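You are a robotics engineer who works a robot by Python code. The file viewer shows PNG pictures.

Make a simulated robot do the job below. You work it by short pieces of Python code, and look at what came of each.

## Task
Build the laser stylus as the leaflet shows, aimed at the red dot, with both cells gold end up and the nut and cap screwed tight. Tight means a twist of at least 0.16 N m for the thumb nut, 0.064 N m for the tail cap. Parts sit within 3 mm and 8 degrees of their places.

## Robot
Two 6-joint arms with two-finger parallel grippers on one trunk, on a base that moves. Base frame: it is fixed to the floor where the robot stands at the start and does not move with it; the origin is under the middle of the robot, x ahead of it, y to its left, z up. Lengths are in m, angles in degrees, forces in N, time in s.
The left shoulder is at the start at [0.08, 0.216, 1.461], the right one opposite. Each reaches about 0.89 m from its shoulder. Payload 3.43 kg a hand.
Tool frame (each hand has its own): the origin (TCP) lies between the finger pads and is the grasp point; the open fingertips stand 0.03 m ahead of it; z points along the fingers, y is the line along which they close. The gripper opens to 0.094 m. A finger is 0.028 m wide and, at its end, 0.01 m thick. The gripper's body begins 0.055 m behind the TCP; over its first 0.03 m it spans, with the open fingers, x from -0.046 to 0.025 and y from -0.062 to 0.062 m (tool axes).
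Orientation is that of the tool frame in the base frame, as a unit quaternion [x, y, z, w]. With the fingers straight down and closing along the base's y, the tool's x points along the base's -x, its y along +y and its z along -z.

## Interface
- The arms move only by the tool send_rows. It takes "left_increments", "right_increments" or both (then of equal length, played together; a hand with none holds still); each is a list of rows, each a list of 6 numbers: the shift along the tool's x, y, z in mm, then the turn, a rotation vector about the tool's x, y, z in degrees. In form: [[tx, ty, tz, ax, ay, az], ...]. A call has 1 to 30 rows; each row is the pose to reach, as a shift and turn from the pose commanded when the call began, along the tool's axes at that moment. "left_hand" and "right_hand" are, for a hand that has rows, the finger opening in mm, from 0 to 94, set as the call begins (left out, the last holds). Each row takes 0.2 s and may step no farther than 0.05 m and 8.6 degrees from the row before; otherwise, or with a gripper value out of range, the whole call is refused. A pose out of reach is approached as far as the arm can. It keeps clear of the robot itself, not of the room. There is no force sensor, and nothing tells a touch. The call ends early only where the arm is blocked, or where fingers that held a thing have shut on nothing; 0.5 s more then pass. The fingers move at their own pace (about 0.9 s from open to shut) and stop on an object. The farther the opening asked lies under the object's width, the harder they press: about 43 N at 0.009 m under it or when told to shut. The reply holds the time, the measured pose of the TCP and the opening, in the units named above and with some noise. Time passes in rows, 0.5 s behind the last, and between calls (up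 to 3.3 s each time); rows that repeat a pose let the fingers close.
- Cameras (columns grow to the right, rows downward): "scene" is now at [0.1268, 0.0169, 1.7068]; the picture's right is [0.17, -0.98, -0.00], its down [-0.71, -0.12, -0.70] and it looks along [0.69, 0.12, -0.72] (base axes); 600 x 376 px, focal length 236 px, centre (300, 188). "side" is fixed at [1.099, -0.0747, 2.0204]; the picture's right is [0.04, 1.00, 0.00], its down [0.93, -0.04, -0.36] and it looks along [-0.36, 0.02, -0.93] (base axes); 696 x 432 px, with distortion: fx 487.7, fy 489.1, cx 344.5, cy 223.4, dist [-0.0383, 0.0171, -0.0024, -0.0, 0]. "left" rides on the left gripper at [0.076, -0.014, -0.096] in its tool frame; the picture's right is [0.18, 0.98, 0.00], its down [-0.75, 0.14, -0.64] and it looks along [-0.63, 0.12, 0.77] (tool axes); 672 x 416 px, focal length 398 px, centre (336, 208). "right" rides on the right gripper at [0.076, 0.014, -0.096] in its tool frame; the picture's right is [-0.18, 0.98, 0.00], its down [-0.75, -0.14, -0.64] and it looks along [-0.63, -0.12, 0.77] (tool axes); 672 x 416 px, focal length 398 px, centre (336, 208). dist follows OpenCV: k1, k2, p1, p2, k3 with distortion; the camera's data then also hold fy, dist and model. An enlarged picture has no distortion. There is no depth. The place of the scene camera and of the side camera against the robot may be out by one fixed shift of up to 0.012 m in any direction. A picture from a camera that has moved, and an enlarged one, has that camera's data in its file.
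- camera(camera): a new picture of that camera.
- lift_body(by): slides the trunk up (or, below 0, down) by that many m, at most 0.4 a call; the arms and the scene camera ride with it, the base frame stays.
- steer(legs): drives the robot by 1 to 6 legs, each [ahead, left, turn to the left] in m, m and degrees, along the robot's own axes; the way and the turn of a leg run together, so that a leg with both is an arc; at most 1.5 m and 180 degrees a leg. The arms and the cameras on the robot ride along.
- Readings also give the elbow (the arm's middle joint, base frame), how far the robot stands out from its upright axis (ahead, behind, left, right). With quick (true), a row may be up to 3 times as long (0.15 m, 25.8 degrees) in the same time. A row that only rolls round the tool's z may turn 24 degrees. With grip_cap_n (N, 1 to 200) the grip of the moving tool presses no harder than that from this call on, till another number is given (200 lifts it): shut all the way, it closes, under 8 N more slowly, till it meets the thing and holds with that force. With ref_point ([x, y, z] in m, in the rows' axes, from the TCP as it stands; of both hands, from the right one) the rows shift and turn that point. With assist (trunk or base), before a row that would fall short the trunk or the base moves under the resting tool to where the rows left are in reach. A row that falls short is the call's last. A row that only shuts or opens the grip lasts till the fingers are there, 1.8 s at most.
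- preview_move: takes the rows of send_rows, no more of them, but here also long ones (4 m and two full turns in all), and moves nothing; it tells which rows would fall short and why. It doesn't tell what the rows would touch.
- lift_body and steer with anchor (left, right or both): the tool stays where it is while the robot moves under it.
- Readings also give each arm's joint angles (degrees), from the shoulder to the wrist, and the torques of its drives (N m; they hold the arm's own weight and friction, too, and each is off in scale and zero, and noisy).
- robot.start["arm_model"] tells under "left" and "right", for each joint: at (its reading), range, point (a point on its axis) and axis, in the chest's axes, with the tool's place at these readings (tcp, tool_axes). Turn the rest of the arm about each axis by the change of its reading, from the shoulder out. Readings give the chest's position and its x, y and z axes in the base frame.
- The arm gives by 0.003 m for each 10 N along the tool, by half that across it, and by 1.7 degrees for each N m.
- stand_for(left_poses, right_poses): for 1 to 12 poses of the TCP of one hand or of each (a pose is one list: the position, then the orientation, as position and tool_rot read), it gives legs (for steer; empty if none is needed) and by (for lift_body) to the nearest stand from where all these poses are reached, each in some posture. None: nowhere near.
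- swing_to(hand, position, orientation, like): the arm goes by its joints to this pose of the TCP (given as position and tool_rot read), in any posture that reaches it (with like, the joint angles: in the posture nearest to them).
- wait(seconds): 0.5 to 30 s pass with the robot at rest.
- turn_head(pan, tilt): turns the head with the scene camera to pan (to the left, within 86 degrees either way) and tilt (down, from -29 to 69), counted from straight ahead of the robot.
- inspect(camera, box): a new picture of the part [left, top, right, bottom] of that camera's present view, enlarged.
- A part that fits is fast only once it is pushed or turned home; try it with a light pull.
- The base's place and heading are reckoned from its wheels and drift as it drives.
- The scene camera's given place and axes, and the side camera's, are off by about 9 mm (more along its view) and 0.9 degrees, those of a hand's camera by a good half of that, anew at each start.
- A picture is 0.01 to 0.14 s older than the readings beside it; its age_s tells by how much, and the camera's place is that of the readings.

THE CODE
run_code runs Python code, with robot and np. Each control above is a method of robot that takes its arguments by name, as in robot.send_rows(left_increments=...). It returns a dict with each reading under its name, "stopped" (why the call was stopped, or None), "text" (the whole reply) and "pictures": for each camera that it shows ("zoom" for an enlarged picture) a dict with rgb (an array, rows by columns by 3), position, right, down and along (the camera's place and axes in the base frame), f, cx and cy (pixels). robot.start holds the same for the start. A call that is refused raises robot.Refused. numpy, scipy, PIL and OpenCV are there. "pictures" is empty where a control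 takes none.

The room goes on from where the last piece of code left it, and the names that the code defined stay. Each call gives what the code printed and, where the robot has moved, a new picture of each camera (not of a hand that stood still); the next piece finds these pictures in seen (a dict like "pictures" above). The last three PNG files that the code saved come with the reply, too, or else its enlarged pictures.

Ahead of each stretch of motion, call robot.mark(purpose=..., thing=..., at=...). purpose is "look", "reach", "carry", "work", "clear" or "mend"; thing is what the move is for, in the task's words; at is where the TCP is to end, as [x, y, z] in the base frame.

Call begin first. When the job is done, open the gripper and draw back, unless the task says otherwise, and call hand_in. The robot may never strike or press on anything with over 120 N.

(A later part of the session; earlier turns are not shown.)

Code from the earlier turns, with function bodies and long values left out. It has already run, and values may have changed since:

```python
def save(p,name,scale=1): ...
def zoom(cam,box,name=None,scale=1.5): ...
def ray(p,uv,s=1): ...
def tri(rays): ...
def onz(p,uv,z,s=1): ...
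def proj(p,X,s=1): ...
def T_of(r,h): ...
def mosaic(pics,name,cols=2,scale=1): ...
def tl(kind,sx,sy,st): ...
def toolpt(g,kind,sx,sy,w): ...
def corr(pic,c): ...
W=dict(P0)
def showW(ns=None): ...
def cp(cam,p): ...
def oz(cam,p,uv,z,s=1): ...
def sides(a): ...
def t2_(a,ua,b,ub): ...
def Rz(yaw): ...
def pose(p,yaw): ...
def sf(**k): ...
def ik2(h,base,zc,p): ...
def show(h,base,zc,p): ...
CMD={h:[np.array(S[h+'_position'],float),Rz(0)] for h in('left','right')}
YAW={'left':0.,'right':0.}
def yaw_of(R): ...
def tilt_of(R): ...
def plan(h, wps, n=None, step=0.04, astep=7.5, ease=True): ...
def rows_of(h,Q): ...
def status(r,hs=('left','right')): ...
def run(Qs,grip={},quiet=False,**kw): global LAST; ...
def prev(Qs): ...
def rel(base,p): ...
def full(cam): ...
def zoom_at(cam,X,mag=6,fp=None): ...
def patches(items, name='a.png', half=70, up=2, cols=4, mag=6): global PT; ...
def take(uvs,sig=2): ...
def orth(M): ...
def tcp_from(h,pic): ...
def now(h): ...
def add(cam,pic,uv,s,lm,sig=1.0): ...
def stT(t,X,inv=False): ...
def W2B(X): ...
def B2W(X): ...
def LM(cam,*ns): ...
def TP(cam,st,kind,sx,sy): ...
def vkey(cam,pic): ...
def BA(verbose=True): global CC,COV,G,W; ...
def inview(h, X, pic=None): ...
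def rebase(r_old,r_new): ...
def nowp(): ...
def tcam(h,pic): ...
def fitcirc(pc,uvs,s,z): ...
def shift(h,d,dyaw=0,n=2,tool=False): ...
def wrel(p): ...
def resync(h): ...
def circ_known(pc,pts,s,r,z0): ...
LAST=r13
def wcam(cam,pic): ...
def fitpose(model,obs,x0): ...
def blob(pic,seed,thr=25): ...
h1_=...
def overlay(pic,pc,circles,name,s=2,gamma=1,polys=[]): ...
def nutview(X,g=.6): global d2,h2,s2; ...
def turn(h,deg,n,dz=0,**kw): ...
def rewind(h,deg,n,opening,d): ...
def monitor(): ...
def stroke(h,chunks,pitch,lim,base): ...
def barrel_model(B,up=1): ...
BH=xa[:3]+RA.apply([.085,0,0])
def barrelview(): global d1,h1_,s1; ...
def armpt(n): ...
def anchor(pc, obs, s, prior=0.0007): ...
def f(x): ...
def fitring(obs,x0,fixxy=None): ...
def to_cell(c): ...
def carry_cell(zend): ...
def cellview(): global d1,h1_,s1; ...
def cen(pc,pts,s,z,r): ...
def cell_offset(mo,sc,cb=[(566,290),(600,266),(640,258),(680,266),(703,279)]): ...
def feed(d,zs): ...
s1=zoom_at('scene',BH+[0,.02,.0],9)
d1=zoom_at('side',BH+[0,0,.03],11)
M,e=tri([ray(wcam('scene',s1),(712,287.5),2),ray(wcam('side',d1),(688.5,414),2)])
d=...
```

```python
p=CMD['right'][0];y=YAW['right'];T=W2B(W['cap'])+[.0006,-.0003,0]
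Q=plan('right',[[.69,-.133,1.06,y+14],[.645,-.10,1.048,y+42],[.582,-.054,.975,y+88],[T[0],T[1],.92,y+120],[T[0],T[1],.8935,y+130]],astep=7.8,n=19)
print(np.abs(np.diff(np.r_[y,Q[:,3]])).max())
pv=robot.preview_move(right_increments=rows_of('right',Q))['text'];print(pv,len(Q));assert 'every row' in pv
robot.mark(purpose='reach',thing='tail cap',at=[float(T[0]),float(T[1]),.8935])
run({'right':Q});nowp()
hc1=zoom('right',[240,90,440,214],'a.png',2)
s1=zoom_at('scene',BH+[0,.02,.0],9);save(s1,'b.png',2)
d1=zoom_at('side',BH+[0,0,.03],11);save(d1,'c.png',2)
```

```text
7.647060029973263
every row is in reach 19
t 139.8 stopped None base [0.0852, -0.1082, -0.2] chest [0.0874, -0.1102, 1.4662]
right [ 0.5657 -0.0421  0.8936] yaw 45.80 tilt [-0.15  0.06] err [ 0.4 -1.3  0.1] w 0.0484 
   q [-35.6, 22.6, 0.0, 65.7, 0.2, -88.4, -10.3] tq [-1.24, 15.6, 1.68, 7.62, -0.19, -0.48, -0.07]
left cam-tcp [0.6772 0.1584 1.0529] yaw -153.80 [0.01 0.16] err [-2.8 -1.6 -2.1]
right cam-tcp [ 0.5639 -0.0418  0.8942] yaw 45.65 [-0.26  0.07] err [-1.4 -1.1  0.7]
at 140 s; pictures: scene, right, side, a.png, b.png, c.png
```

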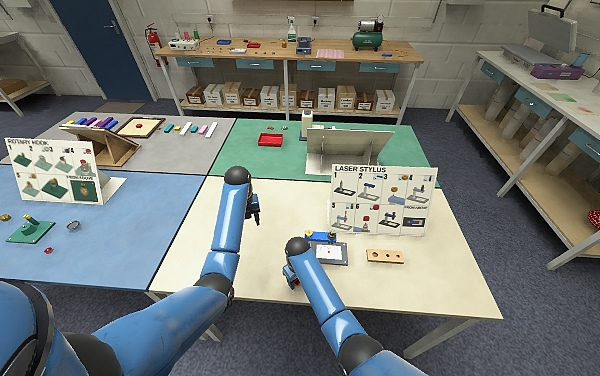

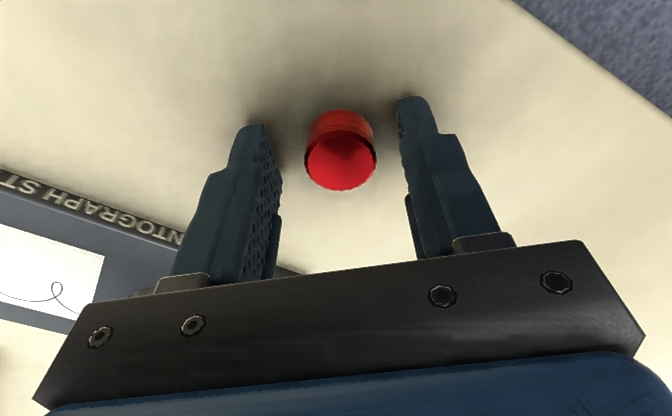

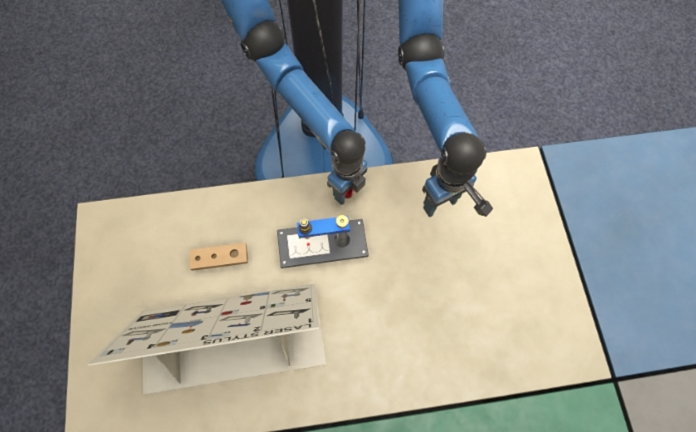

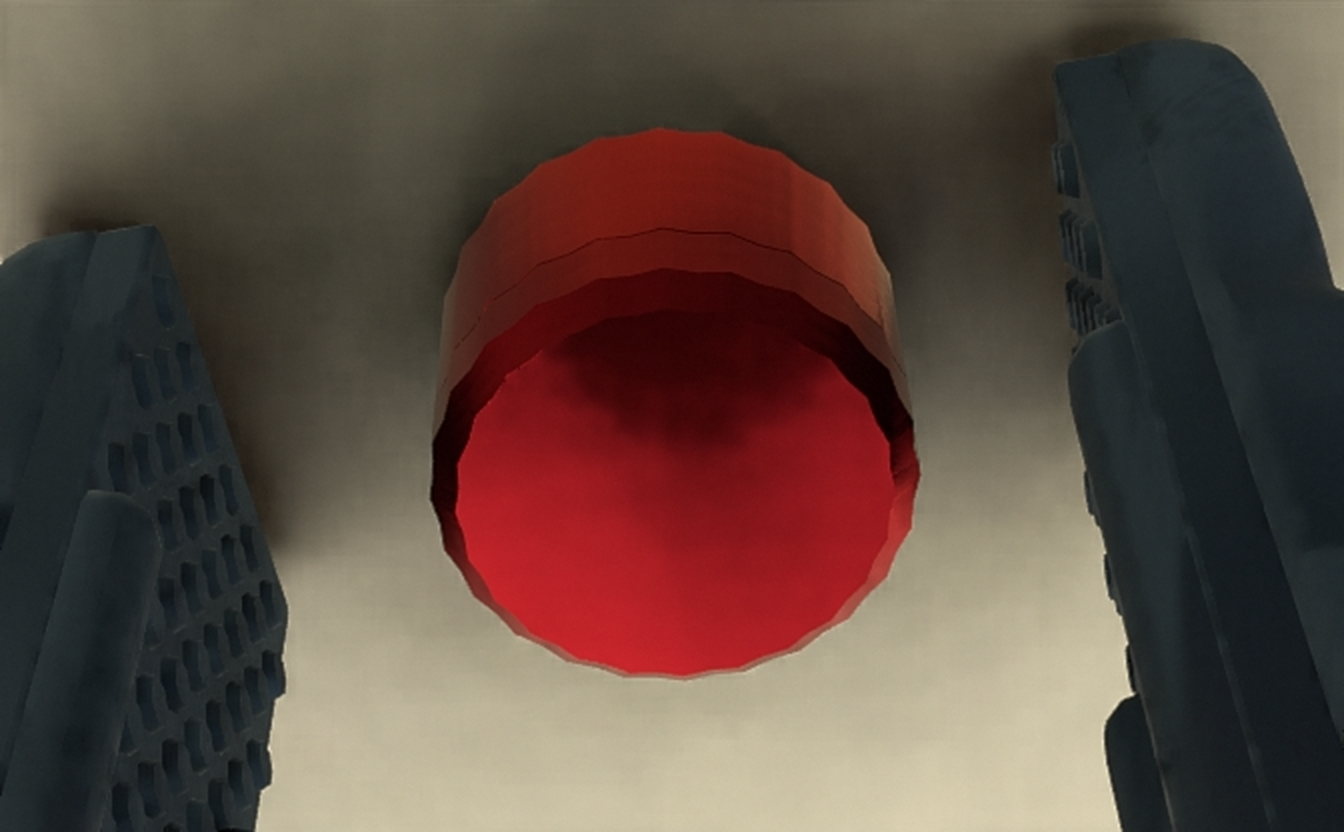

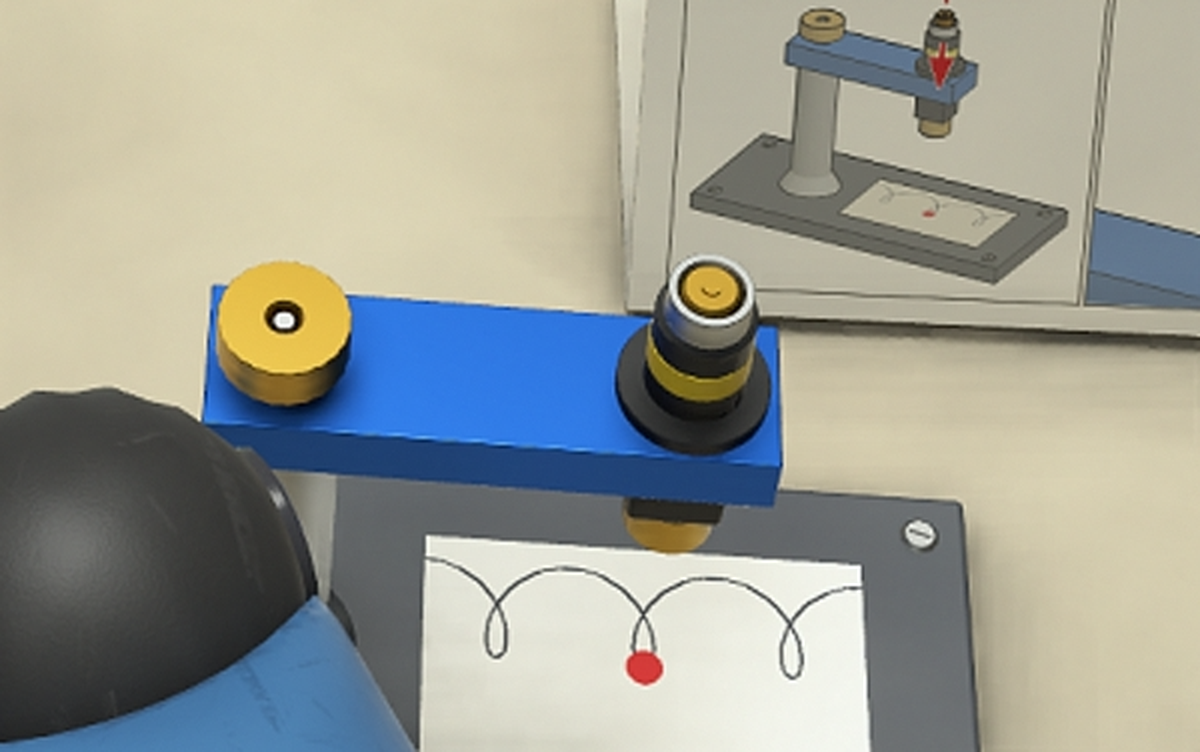

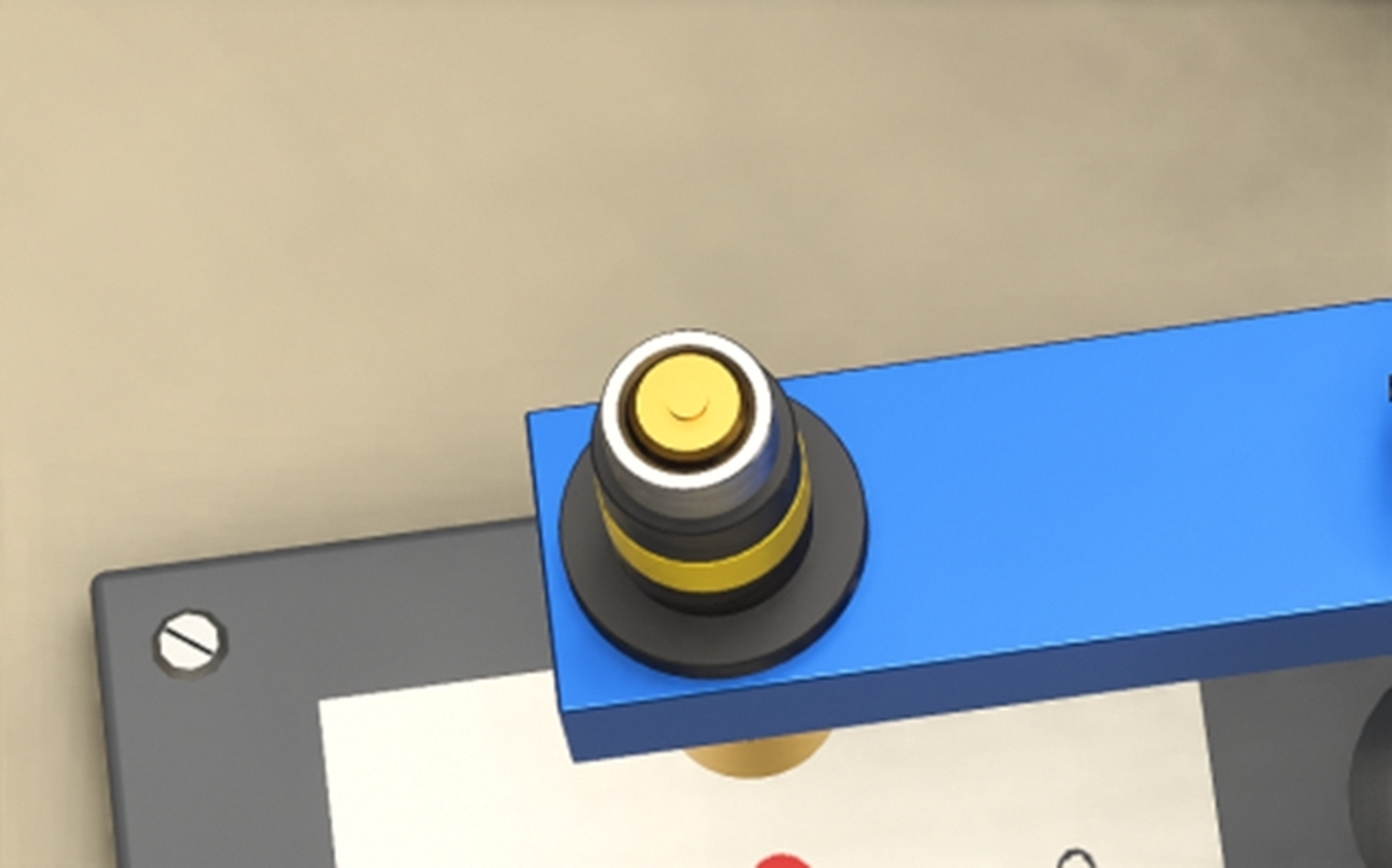

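```python
M,e=tri([ray(wcam('scene',s1),(711,289),2),ray(wcam('side',d1),(687.5,408.5),2)]);print('mouth',M,e)
pc=tcam('right',hc1)
ro=[(430,498),(433,443),(451,391),(483,343),(530,306),(594,280),(662,268),(730,272),(794,291),(848,325),(890,370),(913,420),(920,474),(912,528),(888,577),(443,550)]
for z in(.017,.018,.019): print(z,fitcirc(pc,ro,2,z)[0]*1000)
c=fitcirc(pc,ro,2,.0183)[0]
for z in(.031,.033,.035): print(z,cen(pc,[(495,200),(541,164),(597,139),(660,127),(723,131),(782,150),(833,183),(868,226)],2,z,c[2])*1000)
run({'right':shift('right',[c[0]*700,c[1]*800,0],tool=True,n=1)},grip={'right':0});nowp()
hc2=zoom('right',[240,70,440,194],'a.png',2)
```

```text
mouth [ 0.70409386 -0.14615931  1.02037612] [np.float64(3.7543270906601625e-05), np.float64(3.754327090651706e-05)]
0.017 [-0.31344449  1.57693623 13.27878055]
0.018 [-0.97172949  1.47392258 13.38880943]
0.019 [-1.63001448  1.37090892 13.49883832]
0.031 [0.30430847 1.67478727]
0.033 [-0.64128088  1.5524897 ]
0.035 [-1.58619207  1.43038833]
t 140.9 stopped None base [0.0852, -0.1082, -0.2] chest [0.0875, -0.1102, 1.4662]
right [ 0.5645 -0.0393  0.8936] yaw 45.80 tilt [-0.15  0.06] err [-0.5  0.1  0.1] w 0.0258 
   q [-35.8, 22.8, 0.0, 65.5, 0.2, -88.4, -10.1] tq [-0.97, 15.06, 0.74, 6.05, -0.16, -0.54, -0.1]
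left cam-tcp [0.6773 0.1583 1.0528] yaw -153.81 [-0.    0.16] err [-2.7 -1.7 -2.2]
right cam-tcp [ 0.5653 -0.0409  0.895 ] yaw 45.77 [-0.13  0.05] err [ 0.3 -1.5  1.5]
at 141 s; pictures: scene, right, side, a.png
```

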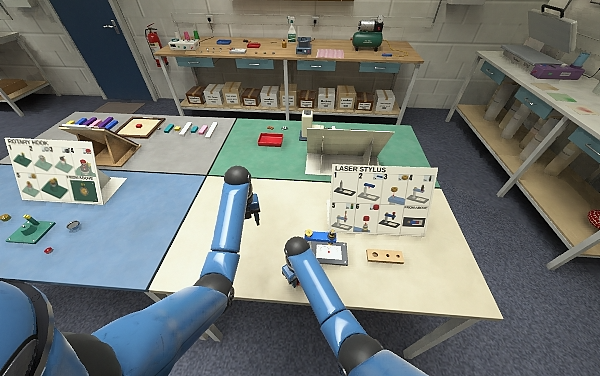

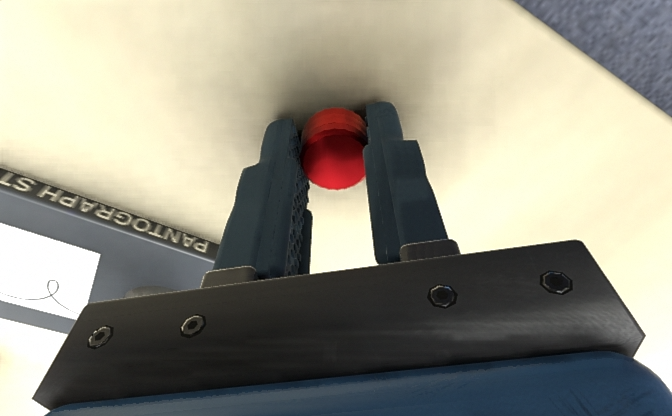

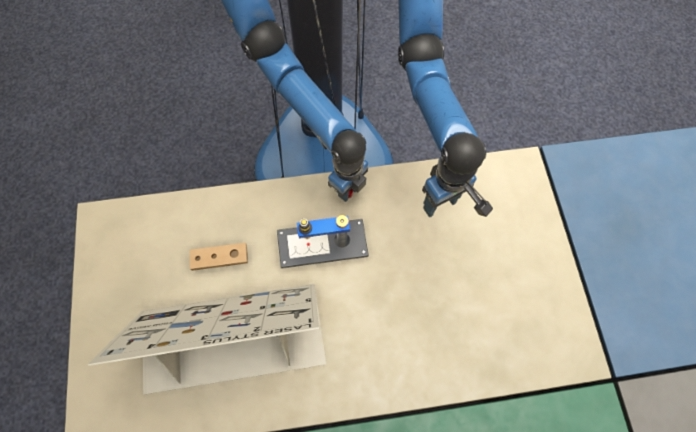

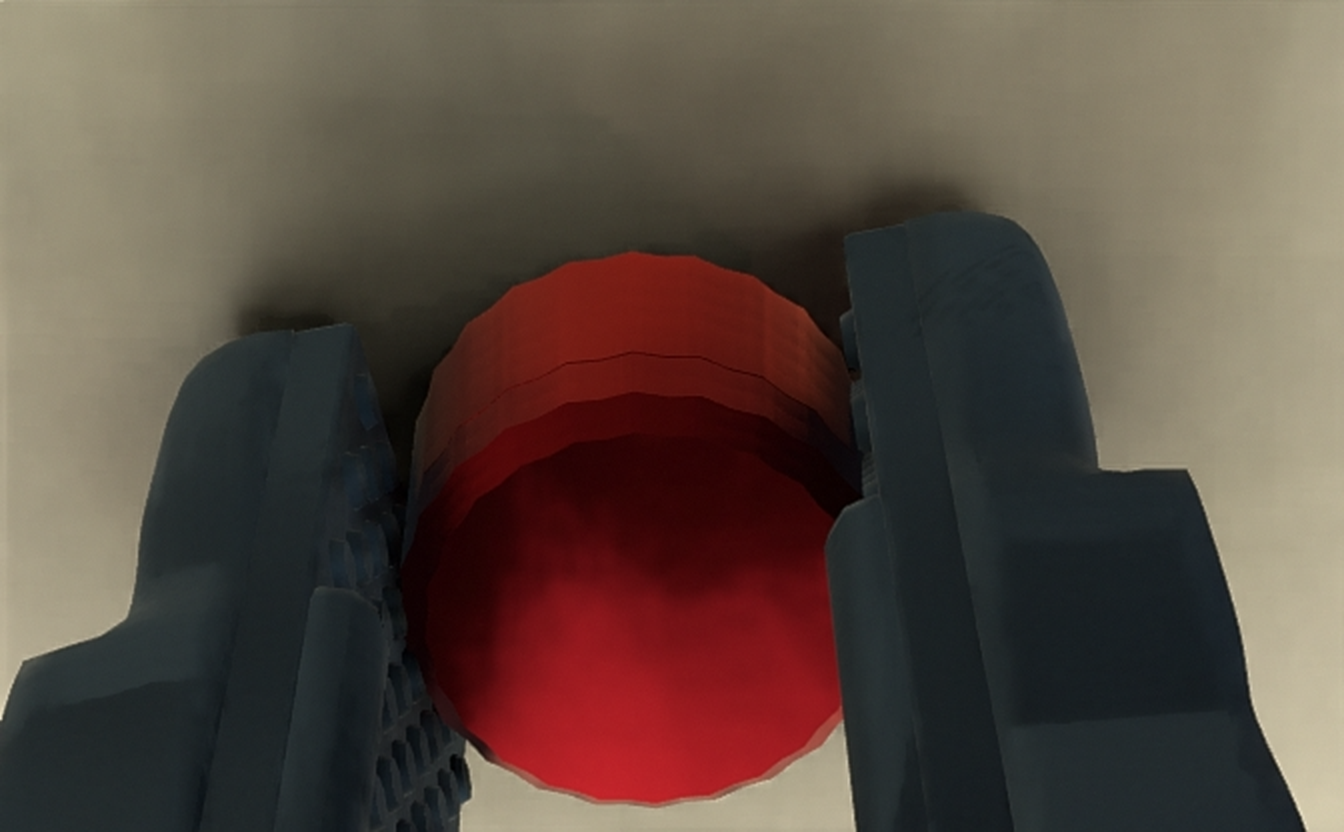

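```python
p=CMD['right'][0];y=YAW['right'];T=W2B(M)+[.0006,0,0]
Q=plan('right',[[p[0],p[1],.905,y+8],[.578,-.05,.975,y+40],[.625,-.086,1.052,y+80],[.68,-.128,1.074,y+115],[T[0],T[1],1.065,184.5]],astep=7.8,n=20)
print(np.abs(np.diff(np.r_[y,Q[:,3]])).max())
pv=robot.preview_move(right_increments=rows_of('right',Q))['text'];print(pv,len(Q));assert 'every row' in pv
robot.mark(purpose='carry',thing='tail cap onto the barrel',at=[float(T[0]),float(T[1]),1.05])
run({'right':Q});nowp()
def capview(g=.6):
    global s1,d1,h1_
    s1=zoom_at('scene',M+[0,0,.005],18);d1=zoom_at('side',M+[0,0,.005],18);h1_=zoom('right',[220,40,470,195])
    for z,n,s in((h1_,'a.png',2),(s1,'b.png',2),(d1,'c.png',1.5)): save({'rgb':np.clip(255*(z['rgb']/255.)**g,0,255)},n,s)
capview()
```

```text
7.713196302634444
every row is in reach 20
t 145.2 stopped None base [0.0852, -0.1082, -0.2] chest [0.0877, -0.1102, 1.4662]
right [ 0.7054 -0.1449  1.0652] yaw -175.53 tilt [0.23 0.01] err [0.6 0.3 0.2] w 0.0258 
   q [-18.8, 38.5, 0.0, 70.0, 0.0, -108.3, -165.8] tq [-1.32, 18.66, 1.58, 7.37, -0.34, -0.29, -0.1]
left cam-tcp [0.6774 0.1583 1.0527] yaw -153.80 [-0.01  0.16] err [-2.6 -1.7 -2.3]
right cam-tcp [ 0.705  -0.145   1.0659] yaw -175.50 [ 0.23 -0.09] err [0.2 0.2 0.9]
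at 145 s; pictures: scene, right, side, a.png, b.png, c.png
```

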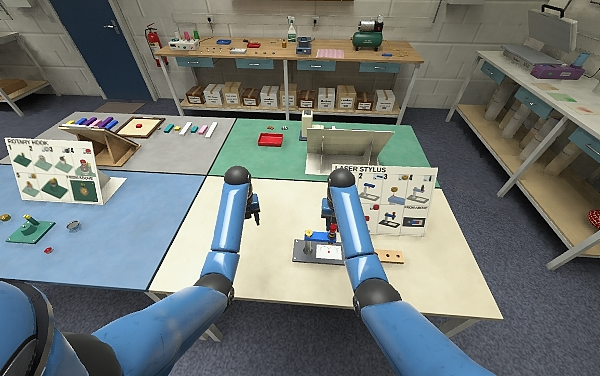

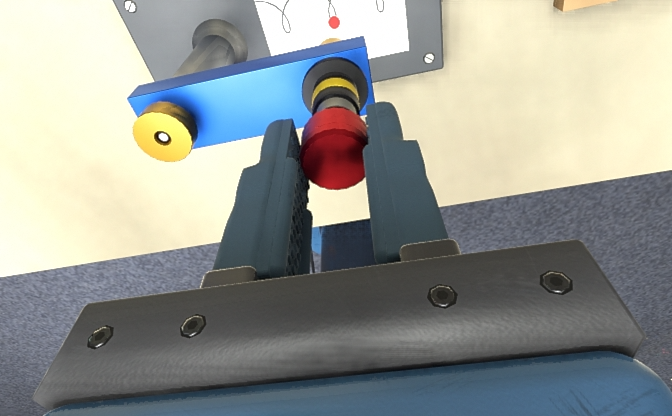

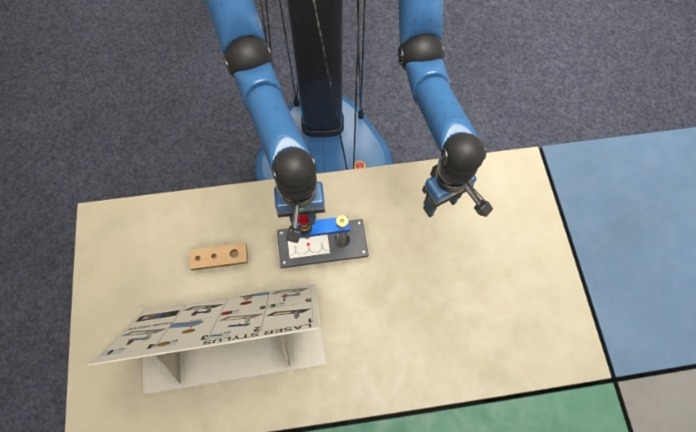

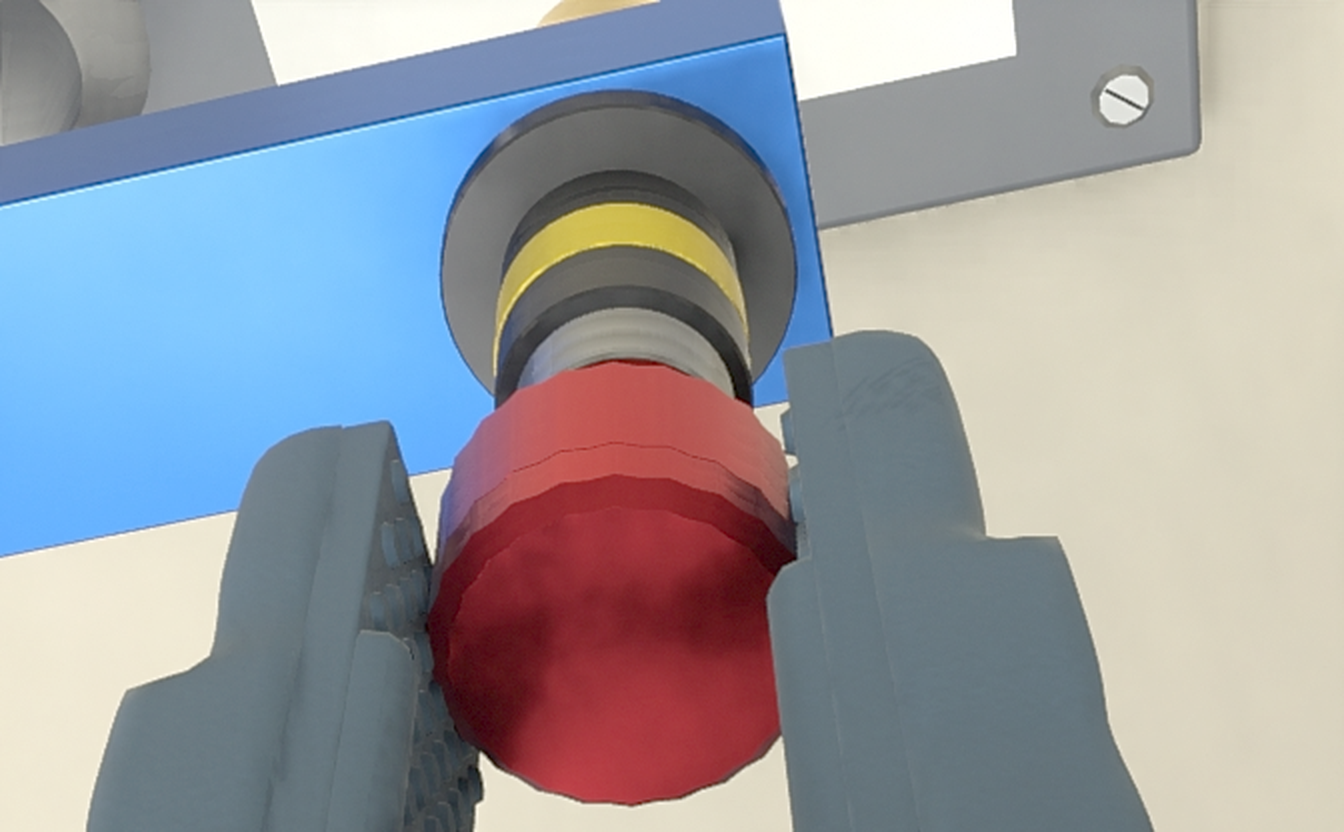

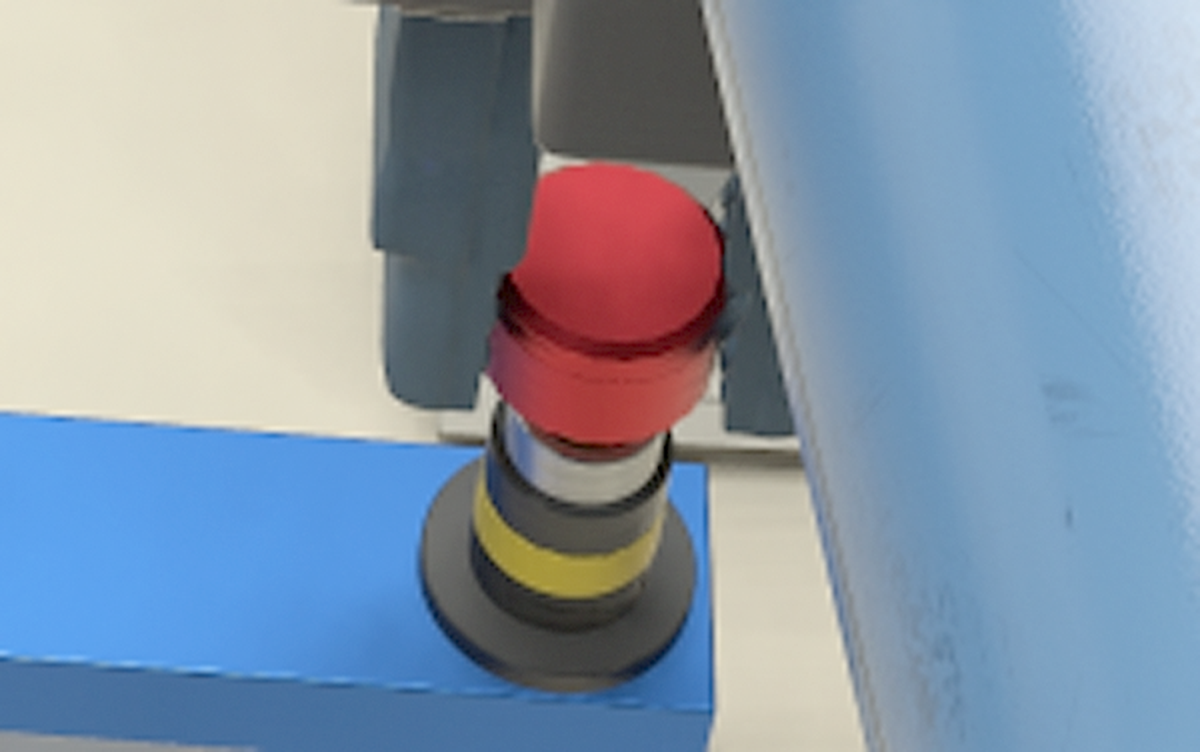

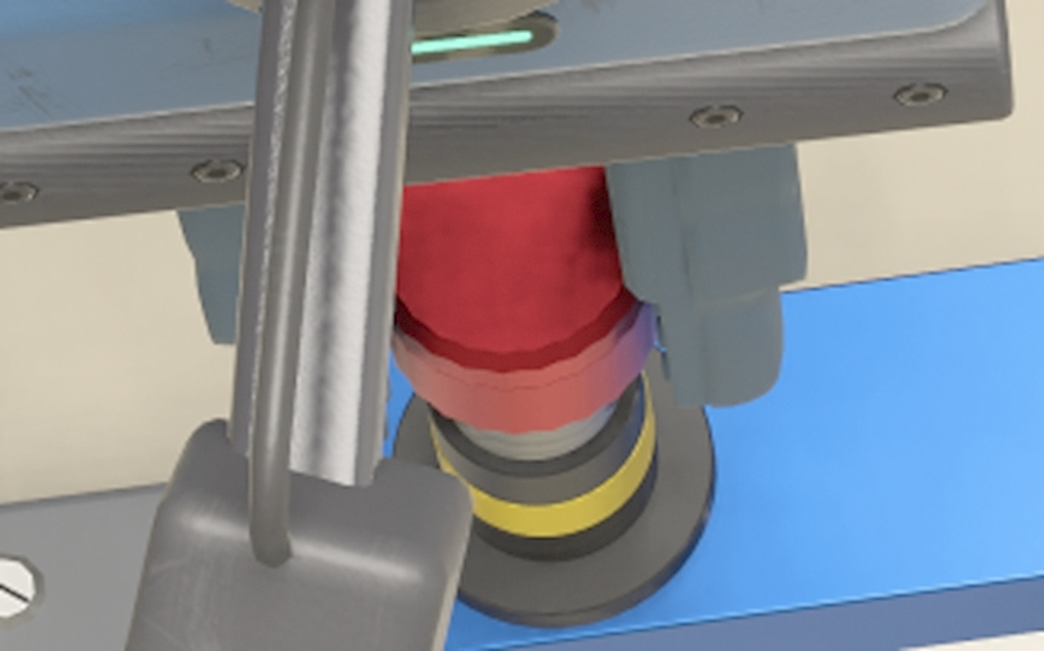

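```python
import inspect as _i
print(CMD['right'][0], YAW)
capview()
```

```text
[ 0.70481471 -0.14522247  1.065     ] {'left': -154.0, 'right': 184.5}
at 145 s; pictures: a.png, b.png, c.png
```

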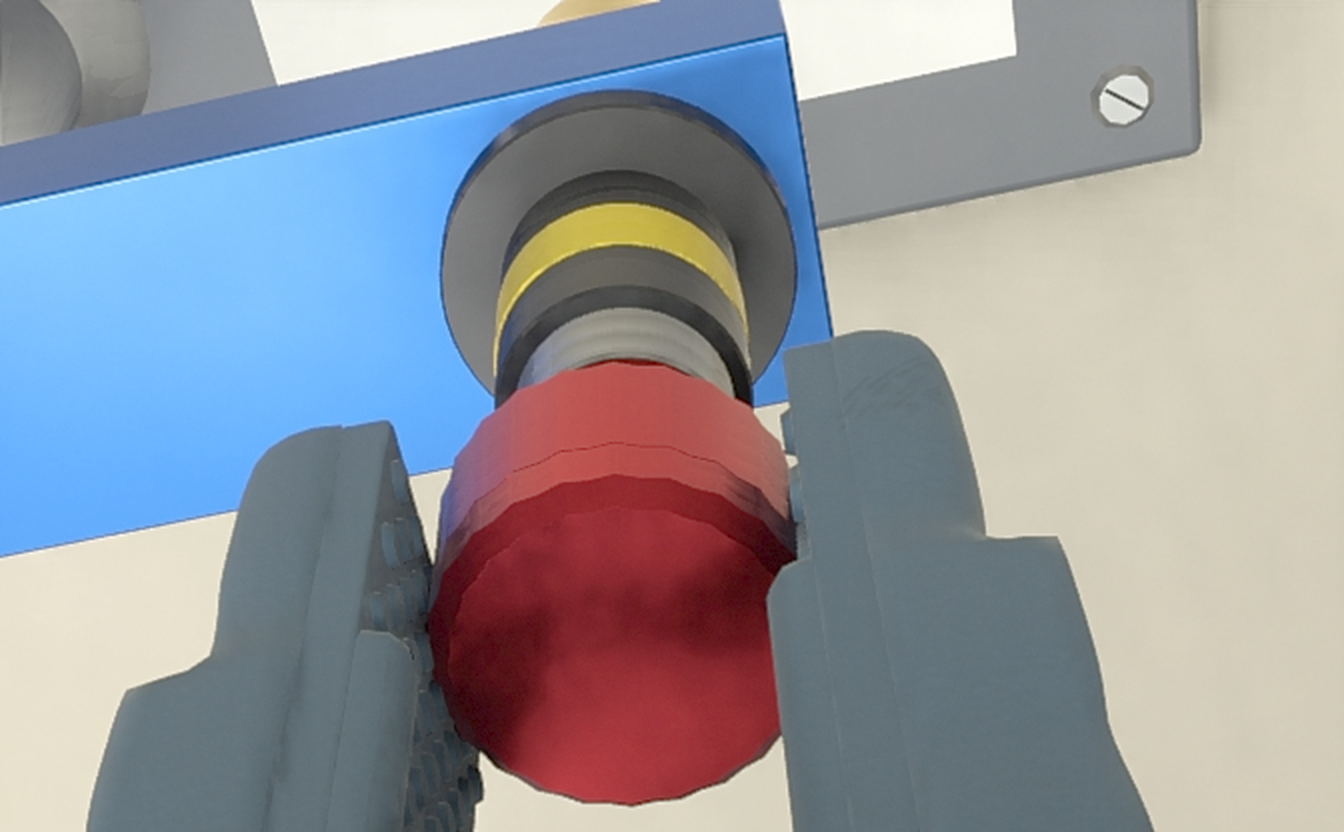

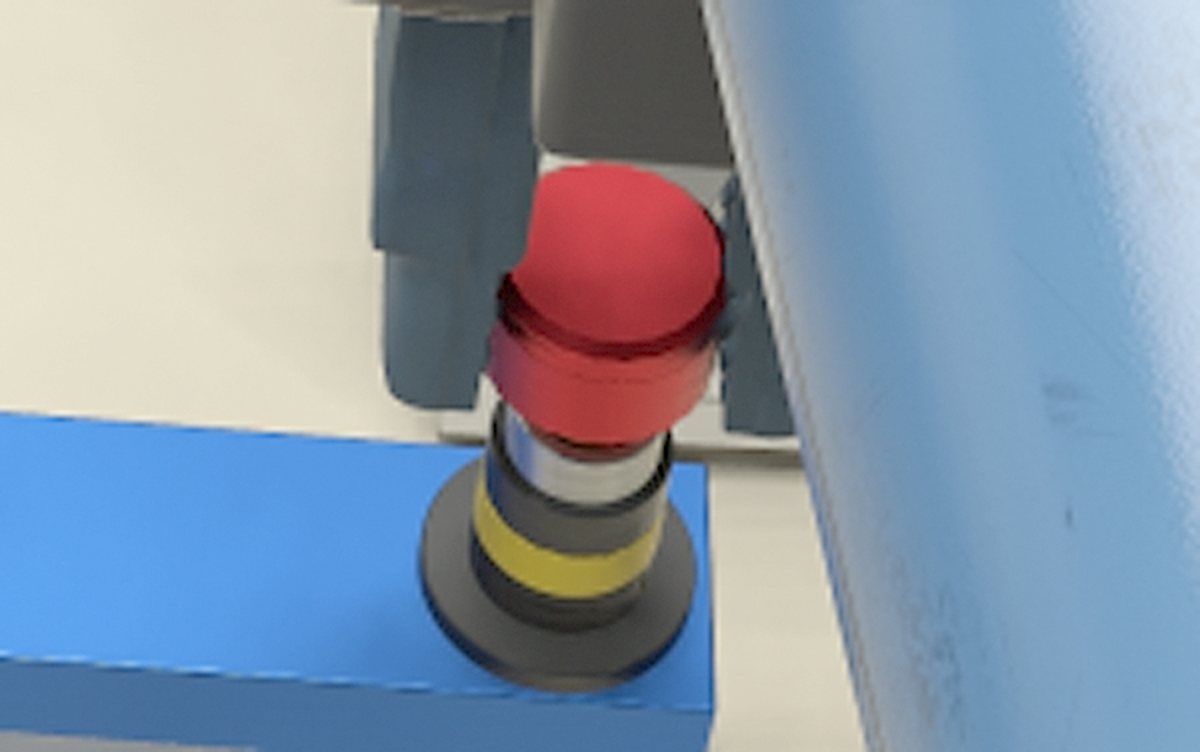

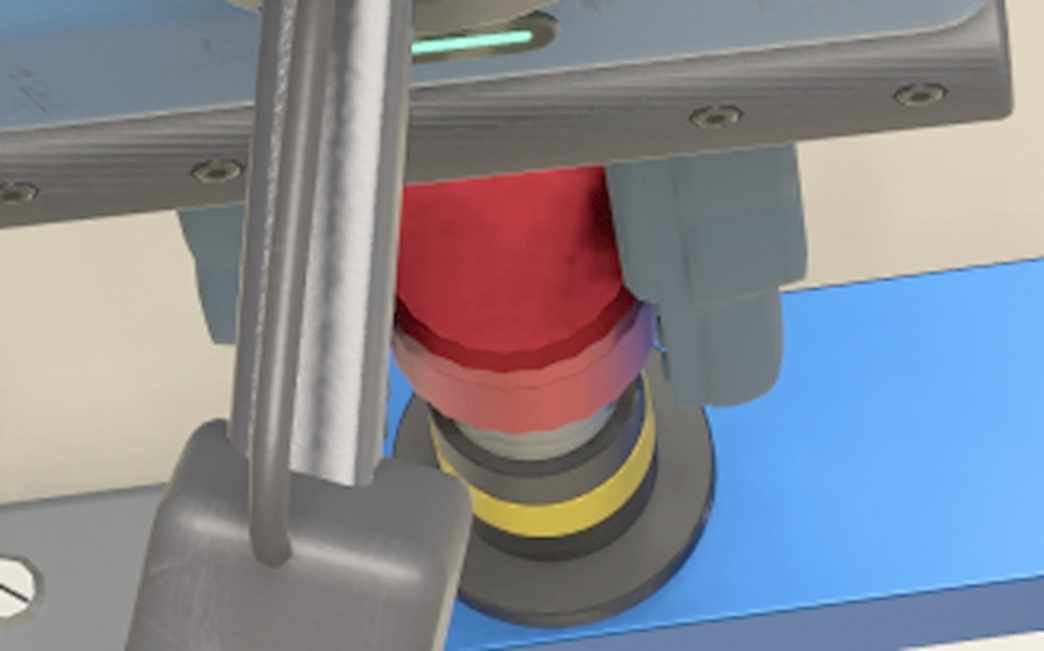

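```python
ps,pd=wcam('scene',s1),wcam('side',d1)
cb=fitring([(ps,2,[(487,370),(530,425),(605,445),(680,422),(712,375)]),(pd,1.5,[(398,365),(440,412),(520,433),(600,412),(650,360)])],[M[0],M[1],M[2]+.011,.0134])
ct=fitring([(ps,2,[(600,163),(555,172),(660,175),(705,212),(722,262),(700,315),(620,344),(560,329),(520,292)]),(pd,1.5,[(400,295),(440,335),(510,353),(580,340),(630,305)])],[M[0],M[1],M[2]+.028,.0125])
fl=fitring([(ps,2,[(419,560),(445,630),(500,677),(570,692),(640,675),(683,630),(697,570),(440,490)]),(pd,1.5,[(396,440),(470,605),(550,628),(630,612),(690,560),(717,480),(707,415)])],[M[0],M[1],M[2]-.03,.016])
nb=fitring([(ps,2,[(507,440),(530,480),(590,503),(640,487),(663,450)]),(pd,1.5,[(458,425),(490,452),(535,462),(580,450),(612,412)])],[M[0],M[1],M[2]-.007,.0087])
print(M,now('right')[0])
z=zoom_at('side',BH+[0,0,.03],11);save(z,'a.png',2)
```

```text
ring [ 0.70411 -0.1459   1.03045  0.01322] rms mm 0.225
ring [ 0.70418 -0.14567  1.04825  0.01218] rms mm 0.451
ring [ 0.7042  -0.14589  0.98528  0.01627] rms mm 0.242
ring [ 0.70429 -0.14636  1.01236  0.00885] rms mm 0.204
[ 0.70409386 -0.14615931  1.02037612] [ 0.70500449 -0.14503774  1.06587687]
at 145 s; pictures: a.png
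```

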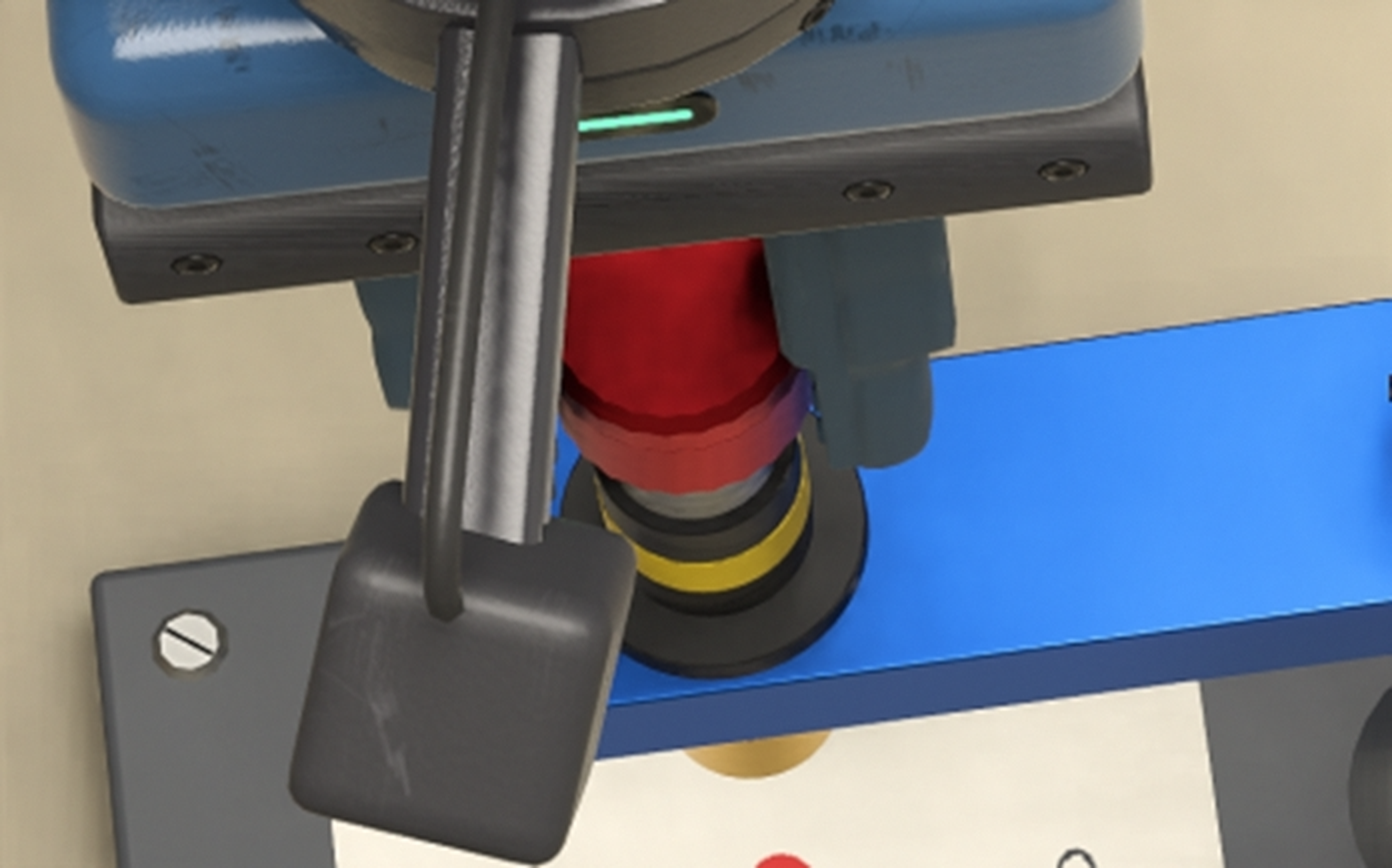

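```python
print(LAST['right_joint torques'])
r=feed([0,-0.3],[3,6.5,9.5,11.5,12.7,13.5])
print(r['right_joint torques'],now('right')[0])
capview()
```

```text
[-1.32, 18.66, 1.58, 7.37, -0.34, -0.29, -0.1]
t 146.6 stopped None base [0.0852, -0.1082, -0.2] chest [0.0861, -0.1106, 1.4652]
right [ 0.7051 -0.1459  1.0529] yaw -175.64 tilt [0.22 0.12] err [ 0.3 -0.4  1.4] w 0.0258 
   q [-18.6, 38.1, 0.0, 68.3, 0.1, -106.1, -165.9] tq [0.19, 18.3, 1.08, 6.63, -0.38, -0.34, -0.27]
[0.19, 18.3, 1.08, 6.63, -0.38, -0.34, -0.27] [ 0.70538594 -0.14567947  1.05392912]
at 147 s; pictures: scene, right, side, a.png, b.png, c.png
```

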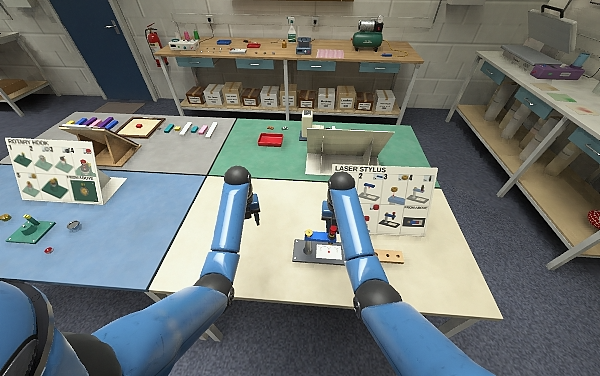

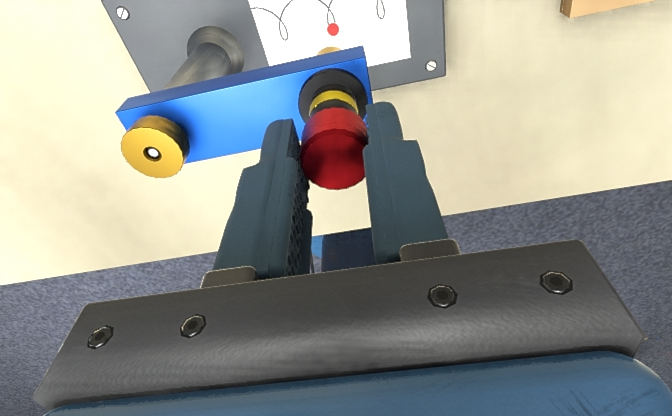

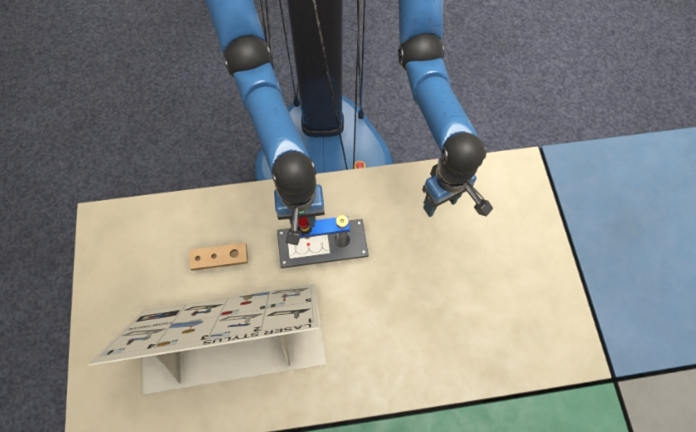

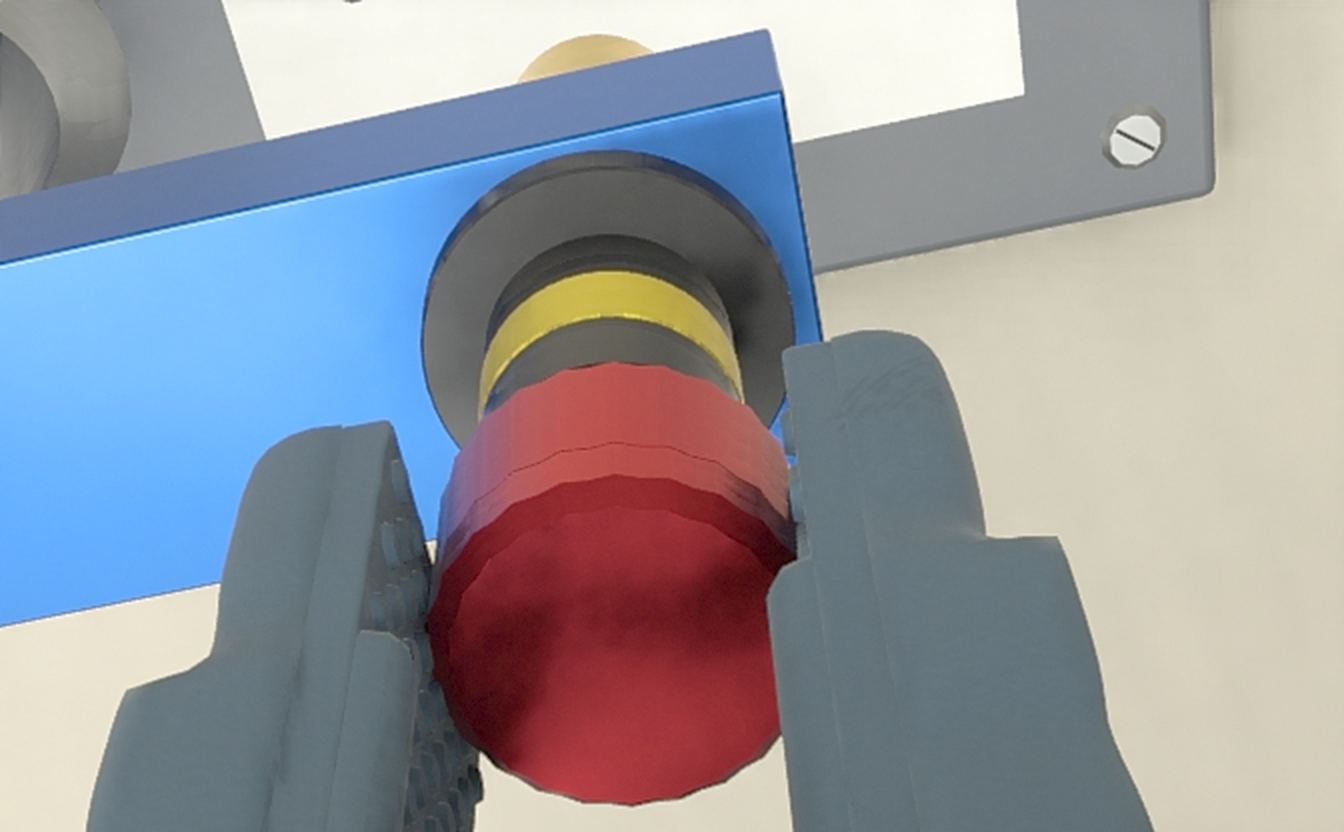

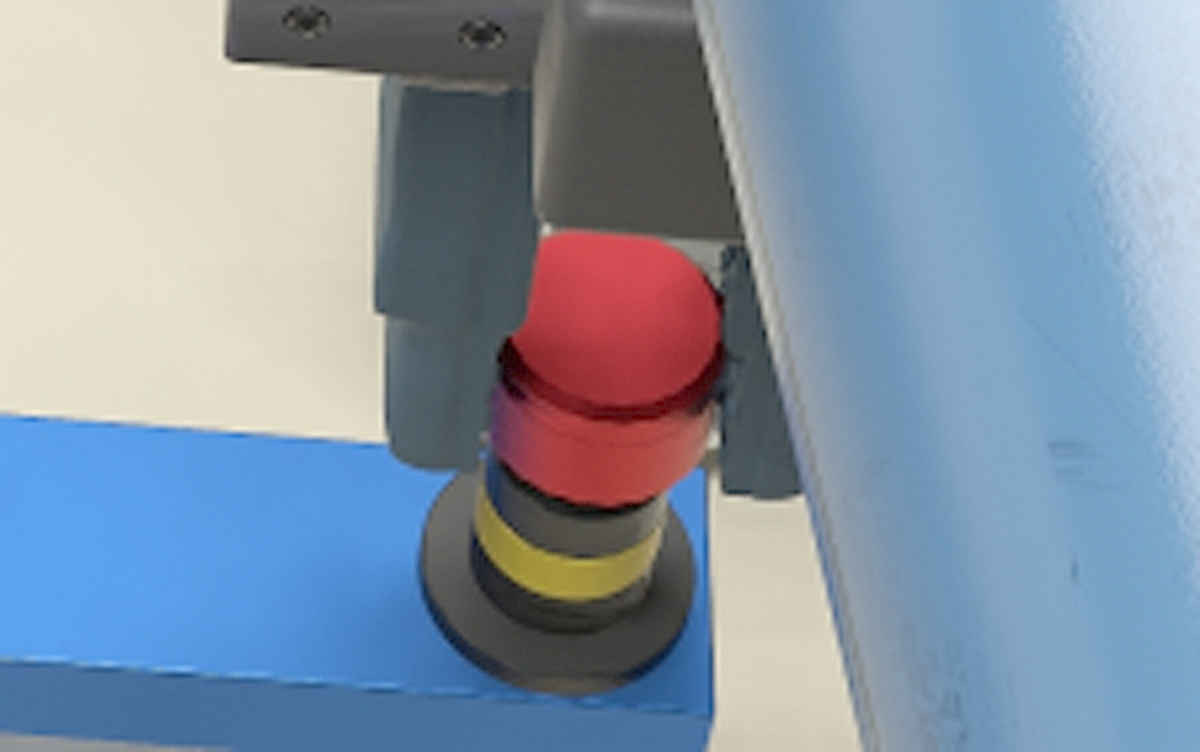

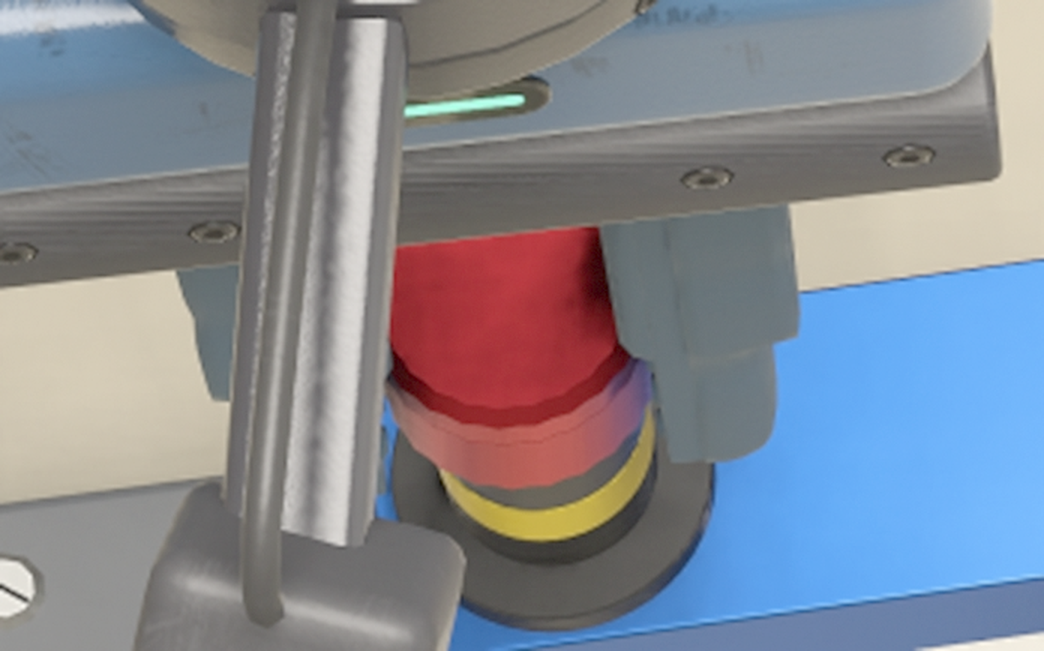

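```python
ps,pd=wcam('scene',s1),wcam('side',d1)
cb2=fitring([(ps,2,[(490,432),(530,486),(605,507),(680,484),(711,438)]),(pd,1.5,[(393,423),(436,468),(516,489),(596,467),(644,415)])],[M[0],M[1],M[2],.0134])
ct2=fitring([(ps,2,[(700,268),(720,322),(697,378),(617,407),(560,393),(519,356)]),(pd,1.5,[(394,352),(436,393),(505,410),(575,396),(624,362)])],[M[0],M[1],M[2]+.018,.0125])
fl2=fitring([(ps,2,[(419,562),(445,632),(500,679),(570,694),(640,677),(683,632),(696,572),(440,492)]),(pd,1.5,[(395,443),(470,608),(550,631),(630,615),(689,563),(716,483)])],[M[0],M[1],M[2]-.03,.016])
print(np.mean([now('right')[0] for _ in range(6)],0),CMD['right'][0])
for _ in range(3):
    f=full('right');print(f['right_joint torques'] if 'right_joint torques' in f else f.keys())
```

```text
ring [ 0.70493 -0.14729  1.01753  0.01318] rms mm 0.215
ring [ 0.70483 -0.14657  1.0365   0.01258] rms mm 0.315
ring [ 0.70434 -0.14593  0.98486  0.01626] rms mm 0.245
[ 0.70538594 -0.14567947  1.05392912] [ 0.70481471 -0.14552247  1.0515    ]
dict_keys(['position', 'right', 'down', 'along', 'f', 'cx', 'cy', 'age_s', 'rgb'])
dict_keys(['position', 'right', 'down', 'along', 'f', 'cx', 'cy', 'age_s', 'rgb'])
dict_keys(['position', 'right', 'down', 'along', 'f', 'cx', 'cy', 'age_s', 'rgb'])
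at 147 s; pictures: none, as the robot has not moved
```

```python
robot.mark(purpose="work",thing="screw the tail cap tight on the barrel",at=[0.7045,-0.1453,1.049])
h='right';p=CMD[h][0].copy();y=YAW[h];n=8
v=np.minimum(1,np.minimum(np.arange(n)+1,np.arange(n)[::-1]+1)/1.8);t=np.cumsum(v)/v.sum()
Q=np.array([list(p+np.array([-.0003,.0002,0])*min(1,a*4)+[0,0,-.0005*a])+[y-166*a] for a in t])
r=run({h:Q},grip_cap_n=14)
print(now('right')[0],monitor())
capview()
```

```text
t 148.5 stopped None base [0.0852, -0.1082, -0.2] chest [0.0868, -0.1105, 1.4654]
right [ 0.7039 -0.1445  1.0508] yaw 18.76 tilt [-0.11 -0.02] err [-0.6  0.8 -0.2] w 0.0258 
   q [-18.7, 38.3, 0.0, 67.7, 0.1, -106.2, 0.0] tq [0.18, 20.31, 0.92, 7.78, -0.34, -0.36, -0.08]
[ 0.70455411 -0.14593667  1.04989219] (array([233.31, 218.15]), 519, 211.15)
at 149 s; pictures: scene, right, side, a.png, b.png, c.png
```

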